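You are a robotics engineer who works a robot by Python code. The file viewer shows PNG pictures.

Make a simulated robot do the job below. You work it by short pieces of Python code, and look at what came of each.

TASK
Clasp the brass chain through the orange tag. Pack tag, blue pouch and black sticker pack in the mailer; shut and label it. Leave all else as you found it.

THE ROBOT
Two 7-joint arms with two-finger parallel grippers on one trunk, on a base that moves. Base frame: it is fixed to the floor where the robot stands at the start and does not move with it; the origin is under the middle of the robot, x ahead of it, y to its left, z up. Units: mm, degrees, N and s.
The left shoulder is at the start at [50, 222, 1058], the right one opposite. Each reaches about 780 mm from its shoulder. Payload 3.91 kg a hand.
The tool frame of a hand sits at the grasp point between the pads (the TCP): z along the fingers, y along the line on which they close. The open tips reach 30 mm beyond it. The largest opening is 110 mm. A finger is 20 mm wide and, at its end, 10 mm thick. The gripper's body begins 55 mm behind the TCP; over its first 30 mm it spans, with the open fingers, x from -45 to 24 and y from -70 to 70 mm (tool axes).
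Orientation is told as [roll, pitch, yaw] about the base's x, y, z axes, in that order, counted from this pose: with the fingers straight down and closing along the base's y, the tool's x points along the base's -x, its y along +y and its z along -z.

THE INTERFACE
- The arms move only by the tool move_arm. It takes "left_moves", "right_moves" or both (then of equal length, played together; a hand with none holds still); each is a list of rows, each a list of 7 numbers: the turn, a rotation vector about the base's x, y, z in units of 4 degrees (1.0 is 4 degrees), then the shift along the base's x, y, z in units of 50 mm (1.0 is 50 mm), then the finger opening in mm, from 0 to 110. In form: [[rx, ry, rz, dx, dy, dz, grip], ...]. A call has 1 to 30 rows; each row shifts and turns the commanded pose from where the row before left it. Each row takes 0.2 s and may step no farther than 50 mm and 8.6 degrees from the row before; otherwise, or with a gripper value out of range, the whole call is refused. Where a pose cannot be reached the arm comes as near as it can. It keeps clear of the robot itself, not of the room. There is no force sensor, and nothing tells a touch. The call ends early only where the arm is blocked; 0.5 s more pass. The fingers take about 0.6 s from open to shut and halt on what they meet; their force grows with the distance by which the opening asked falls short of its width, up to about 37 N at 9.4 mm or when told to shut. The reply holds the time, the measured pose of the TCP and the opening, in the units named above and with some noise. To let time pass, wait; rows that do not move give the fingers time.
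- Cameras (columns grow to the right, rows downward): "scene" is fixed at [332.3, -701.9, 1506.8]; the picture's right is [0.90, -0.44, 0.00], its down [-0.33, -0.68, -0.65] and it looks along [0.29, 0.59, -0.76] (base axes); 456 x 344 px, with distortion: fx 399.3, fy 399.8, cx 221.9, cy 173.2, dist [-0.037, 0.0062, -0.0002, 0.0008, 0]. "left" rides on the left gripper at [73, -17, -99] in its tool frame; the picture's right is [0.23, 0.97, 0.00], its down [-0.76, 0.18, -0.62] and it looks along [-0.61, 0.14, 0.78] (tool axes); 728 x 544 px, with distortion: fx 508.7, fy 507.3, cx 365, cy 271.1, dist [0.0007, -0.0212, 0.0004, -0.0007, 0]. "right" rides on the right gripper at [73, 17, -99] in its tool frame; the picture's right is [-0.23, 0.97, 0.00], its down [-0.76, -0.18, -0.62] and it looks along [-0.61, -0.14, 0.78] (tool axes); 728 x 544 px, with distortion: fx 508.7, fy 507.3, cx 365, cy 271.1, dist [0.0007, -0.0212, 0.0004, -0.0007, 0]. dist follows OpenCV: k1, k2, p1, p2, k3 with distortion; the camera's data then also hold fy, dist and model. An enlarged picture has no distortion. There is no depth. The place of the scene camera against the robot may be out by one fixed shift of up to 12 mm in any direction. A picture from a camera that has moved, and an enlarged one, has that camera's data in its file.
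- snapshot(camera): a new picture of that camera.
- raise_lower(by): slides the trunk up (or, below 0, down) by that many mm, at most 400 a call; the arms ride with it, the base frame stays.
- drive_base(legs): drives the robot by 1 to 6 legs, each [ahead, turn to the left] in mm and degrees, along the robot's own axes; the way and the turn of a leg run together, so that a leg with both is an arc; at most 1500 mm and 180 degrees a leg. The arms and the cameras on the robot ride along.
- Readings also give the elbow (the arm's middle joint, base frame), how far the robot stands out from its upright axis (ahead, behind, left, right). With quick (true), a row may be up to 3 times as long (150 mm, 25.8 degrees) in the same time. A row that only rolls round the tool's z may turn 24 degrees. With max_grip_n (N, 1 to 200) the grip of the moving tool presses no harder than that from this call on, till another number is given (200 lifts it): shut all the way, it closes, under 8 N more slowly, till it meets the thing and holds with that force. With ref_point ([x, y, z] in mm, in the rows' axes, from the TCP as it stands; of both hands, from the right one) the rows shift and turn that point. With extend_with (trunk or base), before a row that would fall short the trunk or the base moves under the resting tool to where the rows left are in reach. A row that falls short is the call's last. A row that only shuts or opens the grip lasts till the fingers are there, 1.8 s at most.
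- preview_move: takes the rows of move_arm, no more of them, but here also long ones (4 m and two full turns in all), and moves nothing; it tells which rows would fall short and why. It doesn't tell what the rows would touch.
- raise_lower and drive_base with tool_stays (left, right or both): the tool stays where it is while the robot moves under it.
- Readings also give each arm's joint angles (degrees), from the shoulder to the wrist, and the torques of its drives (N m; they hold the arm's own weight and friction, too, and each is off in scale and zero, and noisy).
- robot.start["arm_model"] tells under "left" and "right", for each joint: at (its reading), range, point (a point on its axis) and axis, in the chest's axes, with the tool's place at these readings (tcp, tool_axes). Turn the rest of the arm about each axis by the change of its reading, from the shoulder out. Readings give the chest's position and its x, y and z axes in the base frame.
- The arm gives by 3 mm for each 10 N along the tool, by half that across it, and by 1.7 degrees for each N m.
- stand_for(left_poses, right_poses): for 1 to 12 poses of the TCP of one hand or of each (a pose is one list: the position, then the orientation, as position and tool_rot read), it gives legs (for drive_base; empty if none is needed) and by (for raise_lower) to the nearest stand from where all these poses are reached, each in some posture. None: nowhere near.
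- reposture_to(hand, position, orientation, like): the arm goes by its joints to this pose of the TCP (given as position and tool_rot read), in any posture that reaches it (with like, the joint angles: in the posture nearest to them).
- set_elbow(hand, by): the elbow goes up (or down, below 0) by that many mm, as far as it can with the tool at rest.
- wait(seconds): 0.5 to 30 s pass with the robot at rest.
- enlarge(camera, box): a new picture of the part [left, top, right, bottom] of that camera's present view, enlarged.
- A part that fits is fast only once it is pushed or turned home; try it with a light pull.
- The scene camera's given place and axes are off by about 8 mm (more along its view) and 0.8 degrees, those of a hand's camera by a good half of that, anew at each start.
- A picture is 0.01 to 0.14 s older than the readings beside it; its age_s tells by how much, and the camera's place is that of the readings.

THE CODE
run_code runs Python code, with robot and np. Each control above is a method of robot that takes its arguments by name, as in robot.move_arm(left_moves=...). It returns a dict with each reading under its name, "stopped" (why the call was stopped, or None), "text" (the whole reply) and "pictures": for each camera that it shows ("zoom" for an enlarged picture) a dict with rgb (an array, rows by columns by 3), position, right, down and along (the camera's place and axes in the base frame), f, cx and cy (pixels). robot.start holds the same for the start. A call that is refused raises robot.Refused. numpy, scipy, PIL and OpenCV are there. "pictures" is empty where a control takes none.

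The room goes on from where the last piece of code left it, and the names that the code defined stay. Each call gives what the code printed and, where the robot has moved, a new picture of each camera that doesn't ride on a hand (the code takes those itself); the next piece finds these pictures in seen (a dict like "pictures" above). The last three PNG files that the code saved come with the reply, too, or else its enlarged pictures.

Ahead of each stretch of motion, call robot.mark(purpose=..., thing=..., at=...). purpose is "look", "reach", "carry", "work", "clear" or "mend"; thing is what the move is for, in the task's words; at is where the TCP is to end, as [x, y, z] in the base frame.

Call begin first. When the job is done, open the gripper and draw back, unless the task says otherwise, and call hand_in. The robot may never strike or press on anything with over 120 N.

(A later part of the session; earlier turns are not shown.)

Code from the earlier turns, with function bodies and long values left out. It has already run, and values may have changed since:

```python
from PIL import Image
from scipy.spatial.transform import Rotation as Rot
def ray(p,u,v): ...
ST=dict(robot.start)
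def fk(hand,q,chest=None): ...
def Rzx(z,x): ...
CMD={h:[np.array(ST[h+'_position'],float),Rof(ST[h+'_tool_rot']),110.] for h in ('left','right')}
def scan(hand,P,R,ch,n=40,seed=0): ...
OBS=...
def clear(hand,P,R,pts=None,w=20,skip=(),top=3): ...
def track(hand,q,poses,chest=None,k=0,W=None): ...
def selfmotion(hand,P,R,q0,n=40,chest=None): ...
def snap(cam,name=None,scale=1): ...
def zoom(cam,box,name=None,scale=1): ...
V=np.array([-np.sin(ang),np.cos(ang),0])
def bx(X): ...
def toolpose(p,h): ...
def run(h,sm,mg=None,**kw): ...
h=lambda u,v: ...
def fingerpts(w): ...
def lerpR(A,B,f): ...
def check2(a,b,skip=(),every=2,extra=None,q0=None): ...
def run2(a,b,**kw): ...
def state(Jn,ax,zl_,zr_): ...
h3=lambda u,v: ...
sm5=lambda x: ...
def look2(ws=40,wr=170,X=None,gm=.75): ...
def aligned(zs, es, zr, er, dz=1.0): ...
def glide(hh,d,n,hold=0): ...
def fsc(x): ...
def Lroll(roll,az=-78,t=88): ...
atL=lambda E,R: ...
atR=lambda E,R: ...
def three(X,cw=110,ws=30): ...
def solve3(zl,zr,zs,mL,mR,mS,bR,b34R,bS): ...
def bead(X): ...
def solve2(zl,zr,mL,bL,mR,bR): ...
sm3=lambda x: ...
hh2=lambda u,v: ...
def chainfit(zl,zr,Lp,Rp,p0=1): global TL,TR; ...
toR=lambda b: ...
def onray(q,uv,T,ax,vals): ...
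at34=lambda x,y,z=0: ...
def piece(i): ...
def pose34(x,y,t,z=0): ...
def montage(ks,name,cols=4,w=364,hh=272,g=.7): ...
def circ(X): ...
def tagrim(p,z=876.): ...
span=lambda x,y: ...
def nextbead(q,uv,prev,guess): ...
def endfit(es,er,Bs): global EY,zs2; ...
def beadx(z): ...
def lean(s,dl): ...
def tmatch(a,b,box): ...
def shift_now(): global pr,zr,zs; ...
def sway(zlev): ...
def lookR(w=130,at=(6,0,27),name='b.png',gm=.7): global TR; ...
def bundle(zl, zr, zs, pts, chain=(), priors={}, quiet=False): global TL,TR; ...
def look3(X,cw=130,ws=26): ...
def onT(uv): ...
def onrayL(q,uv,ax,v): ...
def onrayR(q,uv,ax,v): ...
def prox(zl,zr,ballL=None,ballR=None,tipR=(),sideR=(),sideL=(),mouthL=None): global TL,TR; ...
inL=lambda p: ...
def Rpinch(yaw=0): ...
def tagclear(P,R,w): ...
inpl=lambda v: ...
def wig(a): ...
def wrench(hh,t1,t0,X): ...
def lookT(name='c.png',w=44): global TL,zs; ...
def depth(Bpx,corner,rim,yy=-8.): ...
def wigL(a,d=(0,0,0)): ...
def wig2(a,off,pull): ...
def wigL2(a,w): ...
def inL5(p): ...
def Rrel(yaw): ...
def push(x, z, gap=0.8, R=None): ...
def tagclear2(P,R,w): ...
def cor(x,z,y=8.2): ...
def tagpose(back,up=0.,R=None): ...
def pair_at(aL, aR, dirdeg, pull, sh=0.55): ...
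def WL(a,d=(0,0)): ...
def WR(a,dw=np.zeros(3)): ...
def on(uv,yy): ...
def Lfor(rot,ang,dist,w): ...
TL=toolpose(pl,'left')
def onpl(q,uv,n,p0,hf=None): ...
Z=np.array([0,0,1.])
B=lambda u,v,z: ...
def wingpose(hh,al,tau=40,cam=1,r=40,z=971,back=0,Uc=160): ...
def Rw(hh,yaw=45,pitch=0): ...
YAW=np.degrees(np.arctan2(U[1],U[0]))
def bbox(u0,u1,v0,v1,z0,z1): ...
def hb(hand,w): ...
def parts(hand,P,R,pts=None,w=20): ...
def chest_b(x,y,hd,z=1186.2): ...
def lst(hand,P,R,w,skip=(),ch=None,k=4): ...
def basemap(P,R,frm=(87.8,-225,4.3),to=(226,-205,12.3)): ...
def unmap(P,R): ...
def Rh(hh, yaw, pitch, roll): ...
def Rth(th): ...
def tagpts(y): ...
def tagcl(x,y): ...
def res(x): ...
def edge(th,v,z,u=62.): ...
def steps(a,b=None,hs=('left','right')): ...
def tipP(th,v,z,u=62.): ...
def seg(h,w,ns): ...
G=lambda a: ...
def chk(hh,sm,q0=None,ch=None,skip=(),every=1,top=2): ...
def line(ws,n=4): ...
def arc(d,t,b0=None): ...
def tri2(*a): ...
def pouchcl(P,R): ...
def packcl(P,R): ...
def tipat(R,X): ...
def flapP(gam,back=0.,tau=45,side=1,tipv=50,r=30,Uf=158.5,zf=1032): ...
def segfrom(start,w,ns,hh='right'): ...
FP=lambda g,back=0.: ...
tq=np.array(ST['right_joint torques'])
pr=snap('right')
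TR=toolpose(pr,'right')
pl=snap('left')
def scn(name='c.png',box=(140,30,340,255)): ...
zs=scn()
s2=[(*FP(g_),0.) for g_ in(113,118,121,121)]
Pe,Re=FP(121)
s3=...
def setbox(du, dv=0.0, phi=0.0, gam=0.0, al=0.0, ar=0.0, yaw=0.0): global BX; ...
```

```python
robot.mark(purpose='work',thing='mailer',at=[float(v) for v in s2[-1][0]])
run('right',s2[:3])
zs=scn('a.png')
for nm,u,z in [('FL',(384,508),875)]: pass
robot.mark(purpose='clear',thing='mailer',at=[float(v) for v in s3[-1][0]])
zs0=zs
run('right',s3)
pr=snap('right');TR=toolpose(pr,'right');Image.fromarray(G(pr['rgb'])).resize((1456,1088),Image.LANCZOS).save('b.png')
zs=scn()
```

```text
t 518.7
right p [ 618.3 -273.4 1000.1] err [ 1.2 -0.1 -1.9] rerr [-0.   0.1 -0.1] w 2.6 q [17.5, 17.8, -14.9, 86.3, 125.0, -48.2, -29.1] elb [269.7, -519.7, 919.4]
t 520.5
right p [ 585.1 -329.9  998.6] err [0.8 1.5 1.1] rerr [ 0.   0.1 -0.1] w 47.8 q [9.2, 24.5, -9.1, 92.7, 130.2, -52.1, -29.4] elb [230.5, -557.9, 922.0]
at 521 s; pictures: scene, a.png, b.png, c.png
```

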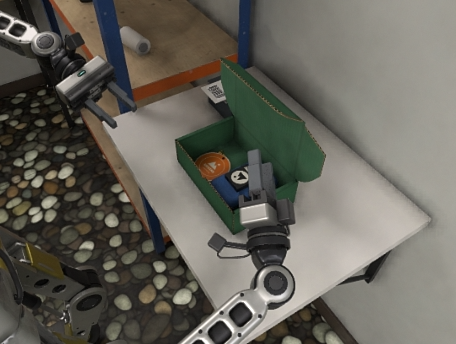

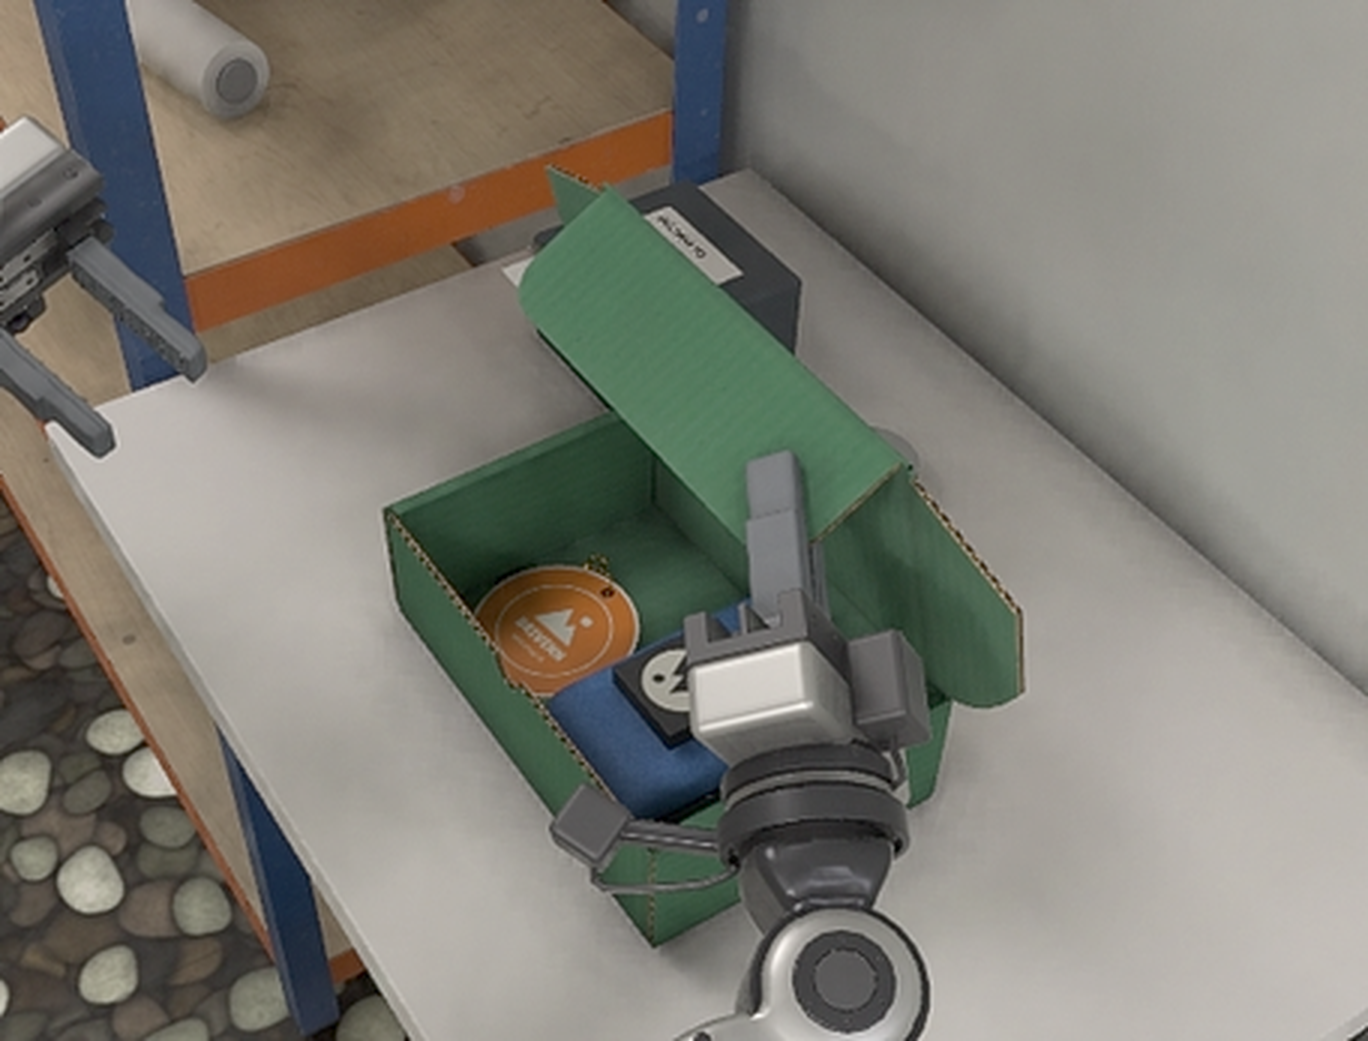

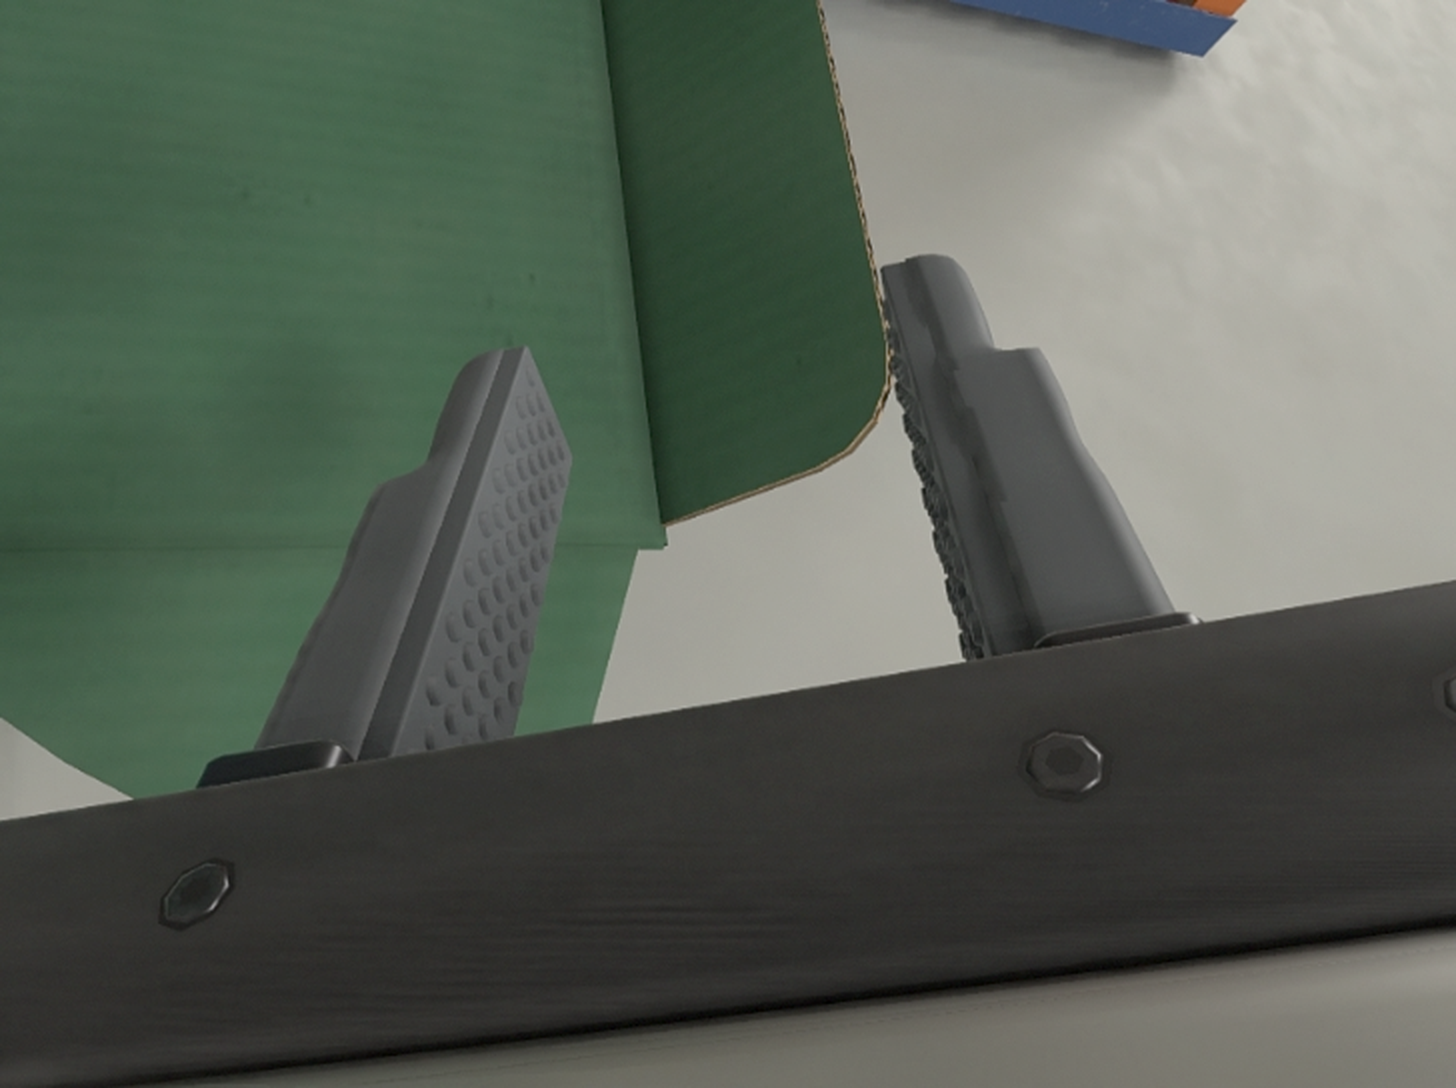

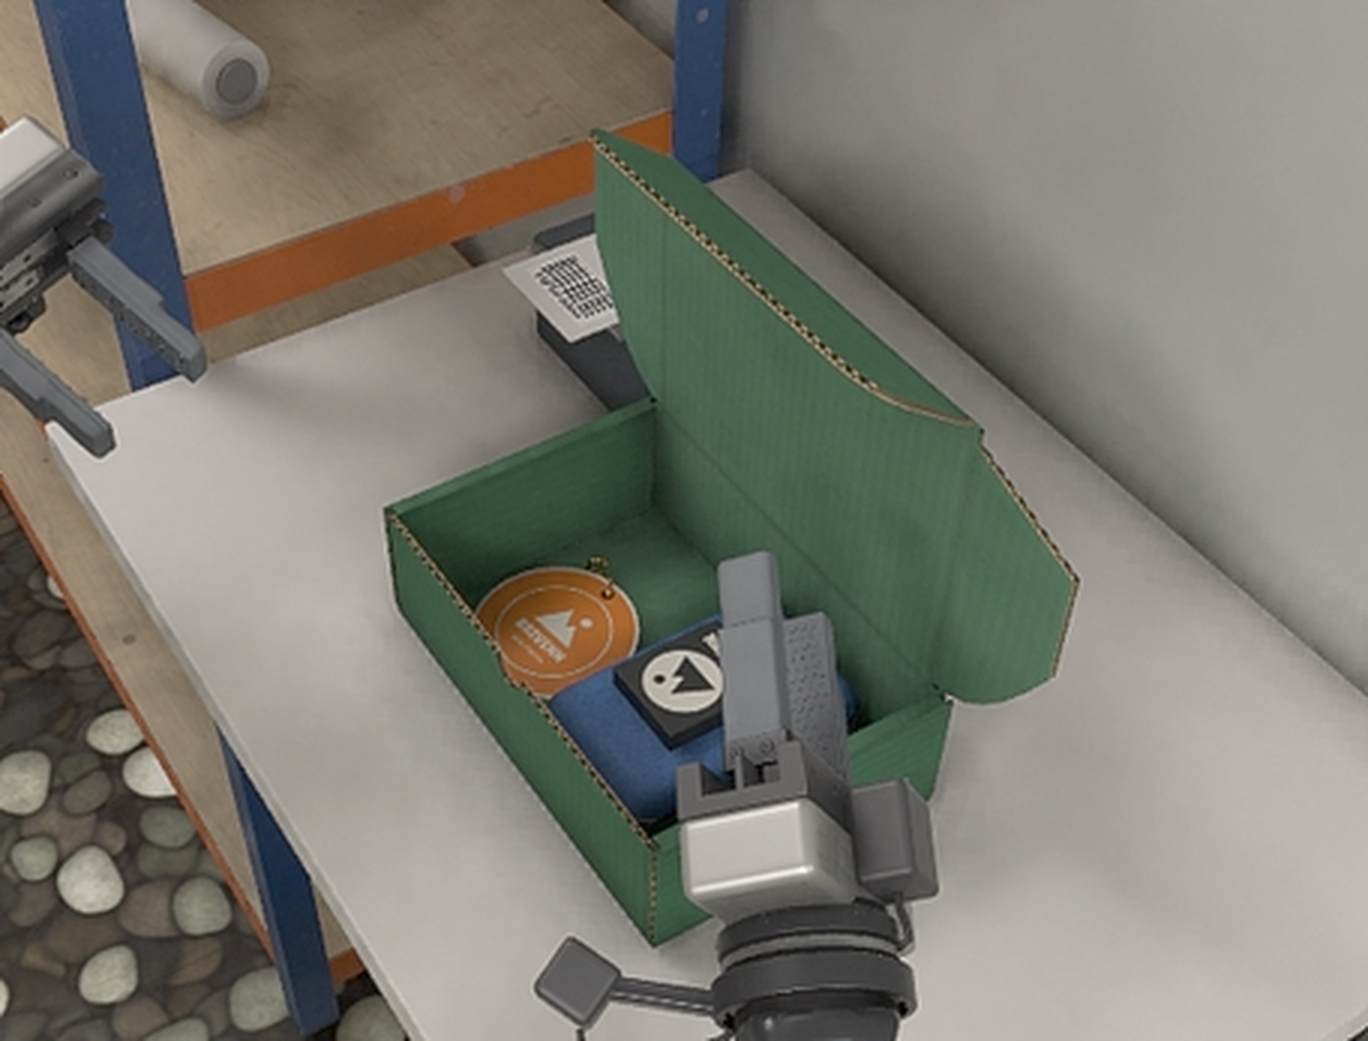

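```python
for nm,u,v in [('fold corner',(667,524),(976,428)),('wing start',(637,550),(983,448)),('wing low',(135,799),None)]:
    if v: X,e=tri2((pr,h(*u)),(zs,h3(*v)));print(nm,bx(X).round(1),e)
for u in[(820,0),(860,200),(888,340)]: print('flap tip edge R',[bx(onpl(pr,u,Z,np.array([0,0,z]),h)).round(1) for z in(1055,1062,1070)])
# flap edge: intersect the two planes spanned by the edge in both cameras
def plane(q,u1,u2,hf):
    o,d1=ray(q,*hf(*u1));_,d2=ray(q,*hf(*u2));n=np.cross(d1,d2);return n/np.linalg.norm(n),o
n1,o1=plane(pr,(820,0),(888,340),h);n2,o2=plane(zs,(610,150),(860,378),h3)
for v in(40,200):
    X=np.linalg.solve(np.array([n1,n2,V]),[n1@o1,n2@o2,V@B(0,v,0)]);print('tip edge',bx(X).round(1))
n1,o1=plane(pr,(600,0),(663,520),h);n2,o2=plane(zs,(672,158),(976,426),h3)
for v in(40,200):
    X=np.linalg.solve(np.array([n1,n2,V]),[n1@o1,n2@o2,V@B(0,v,0)]);print('fold',bx(X).round(1))
for nm,u,v in [('wingR top',(1078,580),-52),('wingR low',(1056,675),-52),('wingL low',(597,240),298)]: print(nm,bx(onpl(zs,u,V,B(0,v,0))).round(1))
for nm,u,z in [('FL',(384,509),875),('FR',(654,845),875),('FRb',(655,946),800),('BR',(952,702),875),('BL',(648,396),875)]: print(nm,bx(onpl(zs,u,Z,np.array([0,0,z]))).round(1))
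```

```text
fold corner [ 193.9   14.5 1029.7] [0.9, 0.9]
wing start [ 195.3    9.1 1022.1] [0.1, 0.1]
flap tip edge R [array([ 120.5,  111.9, 1055. ]), array([ 130.9,  124.7, 1062. ]), array([ 142.8,  139.4, 1070. ])]
flap tip edge R [array([ 121. ,   58.6, 1055. ]), array([ 131.5,   67.7, 1062. ]), array([ 143.5,   78.1, 1070. ])]
flap tip edge R [array([ 121.3,   25.8, 1055. ]), array([ 131.8,   32.6, 1062. ]), array([ 143.8,   40.4, 1070. ])]
tip edge [ 141.8   40.  1068.7]
tip edge [ 141.   200.  1069.1]
fold [ 195.    40.  1029.4]
fold [ 195.   200.  1028.5]
wingR top [ 196.7  -52.  1000. ]
wingR low [199.7 -52.  942.3]
wingL low [193.2 298.  944.5]
FL [ 36.4 245.3 875. ]
FR [ 40.3   2.3 875. ]
FRb [ 40.7  -0.8 800. ]
BR [198.1  -1.6 875. ]
BL [194.6 248.9 875. ]
at 521 s; pictures: none, as the robot has not moved
```

```python
DU,DV,DY=38.,-.5,.6
def wingT(hh,al,phi,pitch=35,back=0.,r=34,s_=106,lead=0.,frac=1.,cam=1):
    setbox(DU,DV,phi,52,al,al,DY);s=1 if hh=='left' else -1
    RW=BX['RL']@Rot.from_euler('z',s*al,degrees=True).as_matrix();C=BX['H']+BX['RL']@[0,s*112,0]
    tip=C+RW@[0,s*r,s_]
    RH=BX['RL']@Rot.from_euler('z',s*(al+lead),degrees=True).as_matrix();p=np.radians(pitch+phi*(1-frac))
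    z=RH@[0,-s*np.cos(p),-np.sin(p)];x=cam*(RH@[0,-s*np.sin(p),np.cos(p)]);R=Rzx(z,x)
    return tip-z*(30+back),R
def wpath(hh,pitch,frac,cam,lead=10):
    o=[(0,0,45,lead),(0,0,20,lead),(0,0,0,lead)]+[(a_,0,0,0) for a_ in np.arange(10,93,8.2)]+[(92,f_,0,0) for f_ in np.arange(8,49,8)]
    return [(wingT(hh,a_,f_,pitch,b_,lead=l_,frac=frac,cam=cam),(a_,f_)) for a_,f_,b_,l_ in o]
def evalw(hh,pitch,frac,cam,q0s=None,ch=None,top=3):
    W=wpath(hh,pitch,frac,cam);P,R=W[0][0];res=[]
    if q0s is None:
        q0s=[];seen_=[]
        for q,pts in scan(hh,P,R,ch,n=12):
            if any(np.abs(np.array(q0s)-q).max(1).min()<15 for _ in [0] if q0s): continue
            q0s+=selfmotion(hh,P,R,q,chest=ch)[::3]
    for q in q0s:
        qs=track(hh,q,[w_[0] for w_ in W],ch);miss=0;cl=[]
        for q_,(p_,(a_,f_)) in list(zip(qs,W))[::2]+[(qs[-1],W[-1])]:
            f=fk(hh,q_,ch);miss=max(miss,np.linalg.norm(f[0]-p_[0])+100*np.linalg.norm(f[1]-p_[1]));setbox(DU,DV,f_,52,a_,a_,DY)
            cl.append(clear(hh,p_[0],p_[1],f[2],3,('wingL','wingR','wingL2','wingR2'),1)[0])
        qs=np.array(qs);res.append((miss<3,min(cl),round(np.abs(np.diff(qs,axis=0)).max()),round(np.abs(qs[:,5]).min()),qs[0].round(),qs[13].round(),qs[-1].round(),round(miss)))
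    res.sort(key=lambda b_:(not b_[0],-min(b_[1][0],15),b_[2]))
    for b_ in res[:top]: print('   ',*b_)
for hh in('left','right'):
    for pitch,frac,cam in[(35,1,1),(20,.4,1),(30,0,-1)]:
        print(hh,pitch,frac,cam);evalw(hh,pitch,frac,cam)
```

```text
left 35 1 1
    True (-27, 'fore', 'post') 24 2 [ 107.   39. -139.   62.    5.   59. -100.] [ 108.   27. -128.  112.   33.  -66.  -65.] [  66.   22. -130.  100.  -40. -109.  -51.] 0
    True (-36, 'fore', 'post') 26 2 [  99.   44. -120.   62.  -13.   59.  -91.] [ 114.   22. -135.  112.   35.  -62.  -59.] [  68.   21. -132.  100.  -39. -110.  -50.] 0
    True (-41, 'fore', 'post') 54 3 [  89.   46. -100.   62.  -30.   62.  -82.] [ 116.   20. -138.  112.   35.  -61.  -56.] [  68.   21. -132.  100.  -39. -110.  -50.] 0
left 20 0.4 1
    True (-46, 'fore', 'rack') 34 2 [  98.   40. -138.   56.   22.   67. -115.] [  36.   28.  -55.  114.  -15.  -77. -116.] [ 19.  32. -65. 111. -59. -68. -89.] 0
    True (-51, 'fore', 'rack') 15 1 [  90.   45. -118.   56.    4.   65. -107.] [ 56.  36. -78. 114.  -7. -81. -96.] [ 42.  36. -92. 111. -49. -84. -77.] 0
    True (-53, 'fore', 'post') 15 1 [ 80.  47. -97.  56. -13.  65. -98.] [  79.   35. -104.  114.    1.  -82.  -78.] [  64.   31. -118.  111.  -35.  -98.  -62.] 0
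left 30 0 -1
    True (-27, 'wrist', 'rack') 13 58 [  52.    9.   20.   60.   54. -110.  -76.] [ 14. -23.  -8. 114. -27. -68.   1.] [ -6. -20. -13. 122. -26. -58.   4.] 0
    True (-27, 'wrist', 'rack') 14 61 [ 52.  29. -17.  60.  91. -90. -69.] [ 22.   5. -27. 114. -16. -79.  30.] [  6.  10. -31. 122. -22. -72.  37.] 0
    True (-27, 'wrist', 'rack') 14 62 [  50.   19.    2.   60.   73. -101.  -71.] [ 15. -15. -13. 114. -24. -72.   9.] [ -4. -12. -17. 122. -26. -62.  13.] 0
right 35 1 1
    True (12, 'back', 'front') 14 6 [ 105.   31. -142.   53.   11.   65. -103.] [ 104.   28. -122.  110.   31.  -65.  -72.] [  74.   15. -141.   98.  -31. -111.  -42.] 0
    True (12, 'back', 'front') 14 6 [  98.   36. -123.   53.   -8.   64.  -94.] [ 117.   16. -140.  110.   35.  -56.  -55.] [  77.   10. -147.   98.  -24. -114.  -36.] 0
    True (12, 'back', 'front') 44 7 [  90.   39. -103.   53.  -26.   67.  -86.] [ 106.   26. -125.  110.   32.  -64.  -70.] [  75.   13. -143.   98.  -29. -112.  -40.] 0
right 20 0.4 1
    True (19, 'body', 'flap') 16 6 [  89.   36. -121.   46.    8.   71. -108.] [  55.   34.  -76.  112.   -7.  -76. -100.] [ 39.  35. -87. 110. -50. -77. -78.] 0
    True (19, 'body', 'flap') 16 5 [  81.   39. -100.   46.  -10.   71. -101.] [  77.   34. -102.  112.    1.  -77.  -81.] [  62.   31. -114.  110.  -38.  -91.  -64.] 0
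    True (19, 'body', 'flap') 21 7 [ 73.  39. -79.  46. -28.  73. -94.] [  98.   26. -126.  112.    9.  -76.  -60.] [  80.   19. -138.  110.  -21. -102.  -45.] 0
right 30 0 -1
    True (-1, 'body', 'flap') 14 64 [ 57.  23. -16.  51.  87. -94. -74.] [ 22.   1. -25. 111. -15. -76.  25.] [  5.   6. -28. 121. -20. -69.  30.] 0
    True (-1, 'body', 'flap') 14 60 [  56.   15.    4.   51.   68. -103.  -76.] [ 15. -20. -10. 111. -23. -69.   2.] [ -3. -17. -14. 121. -22. -60.   4.] 0
    True (-1, 'body', 'flap') 14 59 [  58.    6.   22.   51.   48. -110.  -81.] [ 15. -23.  -9. 111. -24. -68.  -1.] [ -4. -19. -13. 121. -22. -59.   1.] 0
at 521 s; pictures: none, as the robot has not moved
```

```python
PSI,PIT=38.,15.
def Rpush(hh): return Rot.from_euler('z',DY,degrees=True).as_matrix()@Rh(hh,PSI,PIT,90)
def LW(hh,a_,b_,s_,phi=0.):
    # lid frame: a outward from the crease, b out of the inner face, s up the lid
    setbox(DU,DV,phi,52,0,0,DY);s=1 if hh=='left' else -1
    return BX['H']+BX['RL']@np.array([-b_,s*(112+a_),s_])
ps_=np.radians(PSI);dd=np.array([-np.sin(ps_),-np.cos(ps_)]);mm=np.array([-np.cos(ps_),np.sin(ps_)])
def hookP(hh,E,ell=28,gap=0.,s_=106):
    T=np.array(E,float)+ell*dd-(11.5+gap)*mm;R=Rpush(hh);return LW(hh,T[0],T[1],s_)-R[:,2]*30,R
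def faceP(hh,al,phi=0.,r=36,s_=106):
    a_=np.radians(al);Cn=LW(hh,r*np.cos(a_)+1.5*np.sin(a_),r*np.sin(a_)-1.5*np.cos(a_),s_,phi);R=Rpush(hh)
    return Cn-R@np.array([9.7,0,30]),R
for hh in('left','right'):
    print(hh,(hookP(hh,(64*np.cos(np.radians(52)),64*np.sin(np.radians(52))))[0]-faceP(hh,52)[0]).round(1))
setbox(DU,DV,1,52,0,0,DY)
wl=[(*hookP('left',(64,0),-40,10),0.),(*hookP('left',(64,0),28,7),0.)]
wr=[(*hookP('right',(64,0),-40,10),0.),(*hookP('right',(64,0),28,7),0.)]
setbox(DU,DV,1,52,0,0,DY)
a=seg('left',wl,[11,3]);b=seg('right',wr,[11,3]);steps(a,b)
qa=chk('left',a,every=2);qb=chk('right',b,every=2)
for hh,q in(('left',qa),('right',qb)):
    W=[(hookP(hh,E),(0,0)) for E in[(63,30),(55,38),(41,50)]]+[(faceP(hh,al),(al,0)) for al in(70,96)]+[(faceP(hh,96,f_),(96,f_)) for f_ in(15,30,45,58)]
    for (p_,(al,f_)),q_ in zip(W,track(hh,q,[w_[0] for w_ in W])):
        setbox(DU,DV,f_,52,al,al,DY);print(hh,al,f_,bx(p_[0]).round(),q_.round(),clear(hh,*p_,fk(hh,q_)[2],0,('wingL','wingR','wingL2','wingR2'),2))
```

```text
left [0.2 0.3 0. ]
right [ 0.2 -0.2  0. ]
left 14 rows, max turn 7.5 max step 24.6
right 14 rows, max turn 4.5 max step 24.4
0 [ -65.  264. 1008.] [ 10.  82. -37. 135. 131. -17.  96.] [ 126.  293. 1139.] [(109, 'wrist', 'post'), (113, 'fore', 'post')] 
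2 [ -20.  283. 1004.] [ 18.  79. -40. 130. 115. -18.  99.] [ 137.  291. 1129.] [(81, 'wrist', 'post'), (85, 'fore', 'post')] 
4 [  25.  303. 1000.] [ 23.  76. -41. 124. 103. -18.  97.] [ 149.  287. 1114.] [(56, 'wrist', 'post'), (60, 'fore', 'post')] 
6 [ 70. 323. 996.] [ 26.  71. -42. 117.  94. -18.  90.] [ 163.  280. 1097.] [(32, 'wrist', 'post'), (36, 'fore', 'post')] 
8 [115. 343. 992.] [ 28.  66. -42. 109.  90. -16.  77.] [ 179.  270. 1077.] [(12, 'wrist', 'post'), (15, 'fore', 'post')] 
10 [158. 352. 989.] [ 31.  59. -42. 100.  89. -15.  63.] [ 202.  254. 1055.] [(2, 'fore', 'post'), (9, 'wrist', 'post')] 
12 [196. 323. 989.] [ 38.  50. -45.  92.  82. -18.  67.] [ 242.  229. 1039.] [(8, 'finA', 'wingL'), (8, 'finB', 'wingL')] 
13 [204. 316. 989.] [ 39.  48. -45.  91.  81. -19.  67.] [ 251.  222. 1036.] [(8, 'finA', 'wingL'), (8, 'finB', 'wingL')] 
0 [ 80. -32. 997.] [  9.  26.  -9.  93. 130. -50. -27.] [ 231. -565.  925.] [(68, 'tipA', 'flap'), (74, 'tipB', 'wingR')] 
2 [ 96. -49. 995.] [ 10.  31. -11.  95. 127. -42. -16.] [ 235. -586.  937.] [(63, 'tipB', 'wingR'), (63, 'tipB', 'wingR2')] 
4 [112. -65. 994.] [ 12.  37. -15.  97. 123. -34.  -4.] [ 243. -612.  956.] [(50, 'tipB', 'wingR'), (58, 'tipA', 'wingR')] 
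6 [128. -81. 992.] [ 17.  44. -22.  98. 119. -26.  11.] [ 256. -639.  984.] [(41, 'tipA', 'wingR'), (41, 'tipB', 'wingR')] 
8 [144. -98. 990.] [ 25.  52. -34.  97. 112. -20.  30.] [ 275. -663. 1022.] [(36, 'tipA', 'wingR'), (39, 'tipB', 'wingR')] 
10 [ 164. -103.  989.] [ 38.  55. -47.  95. 101. -18.  51.] [ 299. -670. 1053.] [(26, 'tipA', 'wingR'), (29, 'tipB', 'wingR')] 
12 [200. -74. 989.] [ 45.  48. -52.  87.  95. -18.  55.] [ 333. -640. 1046.] [(8, 'finA', 'wingR'), (8, 'finB', 'wingR')] 
13 [208. -66. 989.] [ 46.  46. -52.  86.  94. -19.  56.] [ 341. -632. 1045.] [(8, 'finA', 'wingR'), (8, 'finB', 'wingR')] 
left 0 0 [170. 309. 989.] [ 34.  52. -44. 100.  67. -18.  82.] [(27, 'fore', 'post'), (41, 'fore', 'rack')]
left 0 0 [162. 301. 989.] [ 32.  51. -41. 102.  61. -19.  86.] [(37, 'fore', 'post'), (39, 'tipB', 'lid')]
left 0 0 [150. 287. 989.] [ 28.  49. -38. 106.  54. -22.  92.] [(33, 'tipB', 'lid'), (36, 'tipA', 'lid')]
left 70 0 [144. 275. 989.] [ 26.  47. -37. 107.  49. -24.  94.] [(30, 'tipB', 'lid'), (34, 'tipA', 'lid')]
left 96 0 [141. 259. 989.] [ 26.  44. -36. 108.  44. -26.  96.] [(23, 'tipB', 'lid'), (26, 'tipA', 'lid')]
left 96 15 [115. 259. 976.] [ 19.  45. -33. 113.  40. -26.  99.] [(21, 'tipB', 'lid'), (26, 'tipA', 'lid')]
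left 96 30 [ 93. 259. 957.] [ 13.  45. -31. 115.  36. -24.  99.] [(20, 'tipB', 'lid'), (27, 'tipA', 'lid')]
left 96 45 [ 77. 259. 932.] [  8.  44. -31. 115.  33. -20.  99.] [(20, 'tipB', 'lid'), (26, 'finB', 'lid')]
left 96 58 [ 68. 259. 908.] [  5.  43. -31. 113.  31. -16.  98.] [(14, 'tipA', 'sideL'), (15, 'finA', 'sideL')]
right 0 0 [174. -60. 989.] [ 45.  52. -56.  95.  81. -14.  72.] [(45, 'tipA', 'lid'), (47, 'tipB', 'lid')]
right 0 0 [166. -52. 989.] [ 43.  52. -55.  98.  72. -14.  80.] [(39, 'tipA', 'lid'), (41, 'tipB', 'lid')]
right 0 0 [154. -38. 989.] [ 40.  51. -52. 101.  61. -16.  90.] [(33, 'tipA', 'lid'), (36, 'tipB', 'lid')]
right 70 0 [147. -27. 989.] [ 37.  49. -49. 103.  55. -19.  93.] [(30, 'tipA', 'lid'), (34, 'tipB', 'lid')]
right 96 0 [144. -11. 989.] [ 35.  46. -46. 104.  49. -22.  96.] [(23, 'tipA', 'lid'), (26, 'tipB', 'lid')]
right 96 15 [118. -11. 976.] [ 28.  47. -43. 109.  44. -21.  99.] [(21, 'tipA', 'lid'), (26, 'tipB', 'lid')]
right 96 30 [ 96. -12. 957.] [ 22.  47. -41. 112.  39. -20. 100.] [(20, 'tipA', 'lid'), (27, 'tipB', 'lid')]
right 96 45 [ 80. -12. 932.] [ 16.  47. -40. 112.  36. -17. 100.] [(20, 'tipA', 'lid'), (26, 'finA', 'lid')]
right 96 58 [ 71. -12. 908.] [ 13.  46. -41. 110.  34. -13.  99.] [(14, 'tipB', 'sideR'), (15, 'finB', 'sideR')]
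at 521 s; pictures: none, as the robot has not moved
```

```python
def tipPose(hh,T,s_=106): R=Rpush(hh);return LW(hh,T[0],T[1],s_)-R[:,2]*30,R
Th=np.array([64.,0])+28*dd-(11.5+6)*mm;print(Th)
W=lambda hh:[(*tipPose(hh,(74,45)),0.),(*tipPose(hh,(81,-12)),0.),(*tipPose(hh,Th),0.)]
wl,wr=W('left'),W('right');setbox(DU,DV,1,52,0,0,DY)
a=seg('left',wl,[10,2,2]);b=seg('right',wr,[10,2,2]);steps(a,b)
for hh,s_ in(('left',a),('right',b)):
    qs=track(hh,np.array(ST[hh+'_joint angles']),s_);print([clear(hh,x[0],x[1],fk(hh,q)[2],x[2],(),1)[0] for x,q in zip(s_,qs)][6:],qs[-1].round())
```

```text
[ 60.6 -32.8]
left 14 rows, max turn 8.2 max step 29.1
right 14 rows, max turn 5.0 max step 27.2
[(54, 'wrist', 'post'), (46, 'wrist', 'post'), (39, 'fore', 'post'), (28, 'fore', 'post'), (8, 'tipB', 'wingL'), (1, 'fore', 'post'), (4, 'fore', 'post'), (4, 'fore', 'post')] [ 56.  55. -70.  91.  86.  -7.  74.]
[(51, 'tipA', 'wingR'), (44, 'tipA', 'wingR'), (39, 'tipA', 'wingR'), (27, 'tipA', 'wingR'), (8, 'tipA', 'wingR'), (8, 'tipA', 'wingR'), (7, 'finB', 'wingR'), (7, 'finA', 'wingR')] [ 56.  50. -69.  86. 108. -10.  50.]
at 521 s; pictures: none, as the robot has not moved
```

```python
qL=np.array(ST['left_joint angles']);qR=np.array(ST['right_joint angles'])
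for PSI,PIT in[(38,15),(33,15),(33,22),(35,25),(30,20)]:
    ps_=np.radians(PSI);dd=np.array([-np.sin(ps_),-np.cos(ps_)]);mm=np.array([-np.cos(ps_),np.sin(ps_)]);Th=np.array([64.,0])+28*dd-(11.5+6)*mm
    for mid in[(90,30),(80,10),(100,50)]:
        out=[]
        for hh,q0 in(('left',qL),('right',qR)):
            w_=[(*tipPose(hh,mid),0.),(*tipPose(hh,(80,-8)),0.),(*tipPose(hh,Th),0.)];setbox(DU,DV,1,52,0,0,DY)
            s_=seg(hh,w_,[11,2,2]);qs=track(hh,q0,s_)
            cl=[clear(hh,x[0],x[1],fk(hh,q)[2],x[2],(),40) for x,q in list(zip(s_,qs))[8:]]
            out.append((min(c for c_ in cl for c in c_ if c[2] in('post','rack'))if hh=='left' else None,min(c for c_ in cl for c in c_ if c[2][:4]=='wing')[0],qs[-1].round(),round(min(abs(q[5]) for q in qs))))
        print(PSI,PIT,mid,*out)
```

```text
38 15 (90, 30) ((6, 'fore', 'post'), 7, array([ 43.,  50., -51.,  91.,  82., -16.,  69.]), 11) (None, 7, array([ 47.,  46., -54.,  86.,  95., -17.,  56.]), 13)
38 15 (80, 10) ((6, 'fore', 'post'), 6, array([ 43.,  50., -52.,  91.,  82., -15.,  69.]), 13) (None, 6, array([ 47.,  46., -55.,  86.,  95., -17.,  56.]), 14)
38 15 (100, 50) ((7, 'fore', 'post'), 7, array([ 42.,  50., -50.,  91.,  82., -16.,  69.]), 10) (None, 7, array([ 47.,  46., -54.,  86.,  95., -17.,  56.]), 12)
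33 15 (90, 30) ((20, 'fore', 'post'), 7, array([ 43.,  51., -54.,  94.,  51., -14., 102.]), 14) (None, 7, array([  77.,   51., -100.,   89.,  126.,    7.,   48.]), 2)
33 15 (80, 10) ((20, 'fore', 'post'), 6, array([ 43.,  51., -53.,  94.,  51., -15., 102.]), 14) (None, 6, array([  82.,   51., -108.,   89.,  117.,   10.,   59.]), 1)
33 15 (100, 50) ((20, 'fore', 'post'), 7, array([ 44.,  51., -54.,  94.,  50., -14., 103.]), 13) (None, 7, array([ 75.,  52., -96.,  89., 134.,   6.,  38.]), 3)
33 22 (90, 30) ((19, 'fore', 'post'), 7, array([ 45.,  50., -51.,  95.,  56., -26.,  98.]), 17) (None, 7, array([ 55.,  49., -63.,  90.,  65., -21.,  93.]), 5)
33 22 (80, 10) ((19, 'fore', 'post'), 5, array([ 46.,  50., -52.,  95.,  56., -25.,  98.]), 17) (None, 5, array([ 63.,  51., -75.,  90.,  63., -16., 101.]), 6)
33 22 (100, 50) ((19, 'fore', 'post'), 7, array([ 45.,  50., -51.,  95.,  56., -26.,  97.]), 17) (None, 7, array([ 101.,   45., -130.,   90.,  122.,   12.,   69.]), 4)
35 25 (90, 30) ((14, 'fore', 'post'), 7, array([ 47.,  49., -50.,  93.,  63., -30.,  91.]), 17) (None, 7, array([ 55.,  47., -60.,  89.,  72., -27.,  85.]), 11)
35 25 (80, 10) ((14, 'fore', 'post'), 5, array([ 47.,  50., -51.,  93.,  63., -30.,  91.]), 17) (None, 5, array([ 55.,  47., -60.,  89.,  72., -27.,  85.]), 12)
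35 25 (100, 50) ((14, 'fore', 'post'), 7, array([ 46.,  49., -49.,  93.,  63., -31.,  90.]), 17) (None, 7, array([ 54.,  47., -59.,  89.,  72., -27.,  84.]), 10)
30 20 (90, 30) ((26, 'fore', 'post'), 7, array([ 44.,  50., -51.,  97.,  45., -24., 109.]), 16) (None, 7, array([  88.,   50., -112.,   92.,  159.,   11.,   23.]), 7)
30 20 (80, 10) ((26, 'fore', 'post'), 5, array([ 44.,  50., -51.,  97.,  45., -24., 109.]), 16) (None, 5, array([  89.,   50., -114.,   92.,  156.,   11.,   27.]), 9)
30 20 (100, 50) ((26, 'fore', 'post'), 7, array([ 44.,  50., -51.,  97.,  45., -24., 109.]), 16) (None, 7, array([  88.,   50., -112.,   92.,  159.,   11.,   22.]), 5)
at 521 s; pictures: none, as the robot has not moved
```

```python
PSI,PIT=34.,22.
ps_=np.radians(PSI);dd=np.array([-np.sin(ps_),-np.cos(ps_)]);mm=np.array([-np.cos(ps_),np.sin(ps_)]);Th=np.array([64.,0])+28*dd-(11.5+6)*mm
Rm=Rh('right',58,20,90)
wl=[(*tipPose('left',(84,50)),0.),(*tipPose('left',(81,-8)),0.),(*tipPose('left',Th),0.)]
wr=[(LW('right',48,60,106)-Rm[:,2]*30,Rm,0.),(tipPose('right',(84,35))[0],lerpR(Rm,Rpush('right'),.75),0.),(*tipPose('right',(81,-8)),0.),(*tipPose('right',Th),0.)]
setbox(DU,DV,1,52,0,0,DY)
a=seg('left',wl,[12,2,2]);b=seg('right',wr,[7,5,2,2]);steps(a,b)
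qa=chk('left',a,every=3);qb=chk('right',b,every=2)
for hh,q in(('left',qa),('right',qb)):
    W=[(hookP(hh,E),(0,0)) for E in[(63,30),(55,38),(38,52)]]+[(faceP(hh,al),(al,0)) for al in(70,96)]+[(faceP(hh,96,f_),(96,f_)) for f_ in(15,30,45,58)]
    for (p_,(al,f_)),q_ in list(zip(W,track(hh,q,[w_[0] for w_ in W])))[::2]:
        setbox(DU,DV,f_,52,al,al,DY);print(hh,al,f_,bx(p_[0]).round(),q_.round(),clear(hh,*p_,fk(hh,q_)[2],0,('wingL','wingR','wingL2','wingR2'),2))
setbox(DU,DV,1,52,0,0,DY)
```

```text
left 16 rows, max turn 6.6 max step 28.7
right 16 rows, max turn 6.9 max step 20.4
0 [ -67.  262. 1008.] [ 11.  82. -37. 136. 130. -17.  98.] [ 126.  294. 1141.] [(112, 'wrist', 'post'), (116, 'fore', 'post')] 
3 [ -15.  282. 1004.] [ 24.  79. -44. 131.  99. -19. 113.] [ 143.  291. 1130.] [(85, 'wrist', 'post'), (89, 'fore', 'post')] 
6 [ 38. 303. 999.] [ 29.  74. -45. 125.  75. -22. 118.] [ 160.  285. 1111.] [(65, 'wrist', 'post'), (69, 'fore', 'post')] 
9 [ 91. 324. 995.] [ 31.  68. -45. 118.  57. -24. 114.] [ 179.  275. 1088.] [(50, 'wrist', 'post'), (51, 'fore', 'post')] 
12 [160. 333. 992.] [ 40.  59. -50. 104.  55. -23. 102.] [ 221.  255. 1069.] [(11, 'tipB', 'wingL'), (16, 'tipA', 'wingL')] 
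15 [204. 315. 992.] [ 47.  51. -54.  94.  59. -24.  96.] [ 261.  231. 1061.] [(7, 'finA', 'wingL'), (7, 'finB', 'wingL')] 
0 [ 80. -30. 997.] [ 10.  27. -10.  94. 129. -50. -25.] [ 233. -571.  929.] [(67, 'tipA', 'flap'), (75, 'body', 'sideR')] 
2 [ 94. -40. 995.] [ 14.  37. -17.  97. 123. -41.  -5.] [ 250. -611.  959.] [(61, 'tipA', 'flap'), (69, 'tipB', 'wingR')] 
4 [108. -50. 993.] [ 23.  46. -27.  98. 116. -37.  16.] [ 275. -644.  999.] [(61, 'tipA', 'wingR'), (61, 'tipB', 'wingR')] 
6 [122. -60. 991.] [ 35.  51. -38.  95. 109. -41.  36.] [ 302. -657. 1035.] [(47, 'tipA', 'wingR'), (49, 'tipA', 'wingR2')] 
8 [130. -72. 992.] [ 35.  54. -40.  98. 101. -33.  47.] [ 297. -666. 1045.] [(36, 'tipA', 'wingR'), (39, 'tipB', 'wingR')] 
10 [137. -83. 992.] [ 37.  56. -44. 101.  89. -27.  63.] [ 295. -674. 1055.] [(31, 'tipA', 'wingR'), (36, 'tipB', 'wingR')] 
12 [169. -85. 992.] [ 41.  52. -47.  98.  73. -27.  79.] [ 314. -659. 1050.] [(8, 'tipA', 'wingR'), (12, 'tipB', 'wingR')] 
14 [202. -70. 992.] [ 45.  45. -48.  91.  68. -29.  82.] [ 339. -632. 1042.] [(7, 'finA', 'wingR'), (7, 'finB', 'wingR')] 
15 [208. -66. 992.] [ 46.  44. -48.  89.  68. -29.  81.] [ 344. -626. 1041.] [(7, 'finA', 'wingR'), (7, 'finB', 'wingR')] 
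left 0 0 [170. 309. 992.] [ 41.  54. -50. 103.  50. -26. 105.] [(34, 'fore', 'post'), (46, 'tipB', 'lid')]
left 0 0 [149. 284. 992.] [ 36.  52. -46. 109.  40. -31. 112.] [(31, 'tipB', 'lid'), (35, 'tipA', 'lid')]
left 96 0 [141. 257. 992.] [ 35.  48. -45. 111.  34. -35. 116.] [(23, 'tipB', 'lid'), (27, 'tipA', 'lid')]
left 96 30 [ 93. 257. 960.] [ 23.  50. -42. 119.  23. -34. 121.] [(20, 'tipB', 'lid'), (24, 'body', 'flap')]
left 96 58 [ 68. 257. 912.] [ 13.  48. -40. 118.  14. -28. 123.] [(15, 'tipA', 'sideL'), (17, 'finA', 'sideL')]
right 0 0 [174. -60. 992.] [ 41.  48. -46.  99.  59. -29.  91.] [(46, 'tipA', 'lid'), (49, 'tipB', 'lid')]
right 0 0 [152. -35. 992.] [ 37.  46. -44. 105.  49. -32. 100.] [(31, 'tipA', 'lid'), (35, 'tipB', 'lid')]
right 96 0 [144.  -9. 992.] [ 35.  43. -43. 108.  41. -36. 104.] [(23, 'tipA', 'lid'), (27, 'tipB', 'lid')]
right 96 30 [ 95. -10. 960.] [ 24.  46. -40. 115.  32. -33. 109.] [(20, 'tipA', 'lid'), (24, 'body', 'flap')]
right 96 58 [ 71. -10. 912.] [ 14.  45. -40. 114.  25. -27. 110.] [(15, 'tipB', 'sideR'), (17, 'finB', 'sideR')]
at 521 s; pictures: none, as the robot has not moved
```

```python
robot.mark(purpose='reach',thing='mailer',at=[float(v) for v in a[-1][0]])
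run2(a,b)
def both3(box=(140,30,340,255)):
    global pl,pr,zs,TL,TR
    pl=snap('left');pr=snap('right');TL=toolpose(pl,'left');TR=toolpose(pr,'right')
    Image.fromarray(G(pl['rgb'])).resize((1456,1088),Image.LANCZOS).save('a.png');Image.fromarray(G(pr['rgb'])).resize((1456,1088),Image.LANCZOS).save('b.png');zs=scn('c.png',box)
    print('L',bx(TL[0]).round(1),bx(CMD['left'][0]).round(1),'R',bx(TR[0]).round(1),bx(CMD['right'][0]).round(1))
both3()
```

```text
t 524.2
left p [677.   22.4 992.4] err [ 0.8 -0.3  0.2] rerr [-0.1  0.   0.1] w 0.0 q [47.0, 50.5, -53.3, 93.9, 59.4, -24.5, 95.3] elb [261.9, 229.2, 1057.0]
right p [ 719.  -356.5  990.9] err [-0.3 -0.8 -1.3] rerr [ 0.2  0.1 -0. ] w 0.0 q [45.1, 43.7, -46.8, 89.2, 67.7, -29.5, 80.8] elb [344.0, -626.0, 1039.8]
L [205.3 315.3 993.2] [203.6 315.2 992.2] R [207.4 -66.7 991. ] [207.6 -65.6 992.2]
at 524 s; pictures: scene, a.png, b.png, c.png
```

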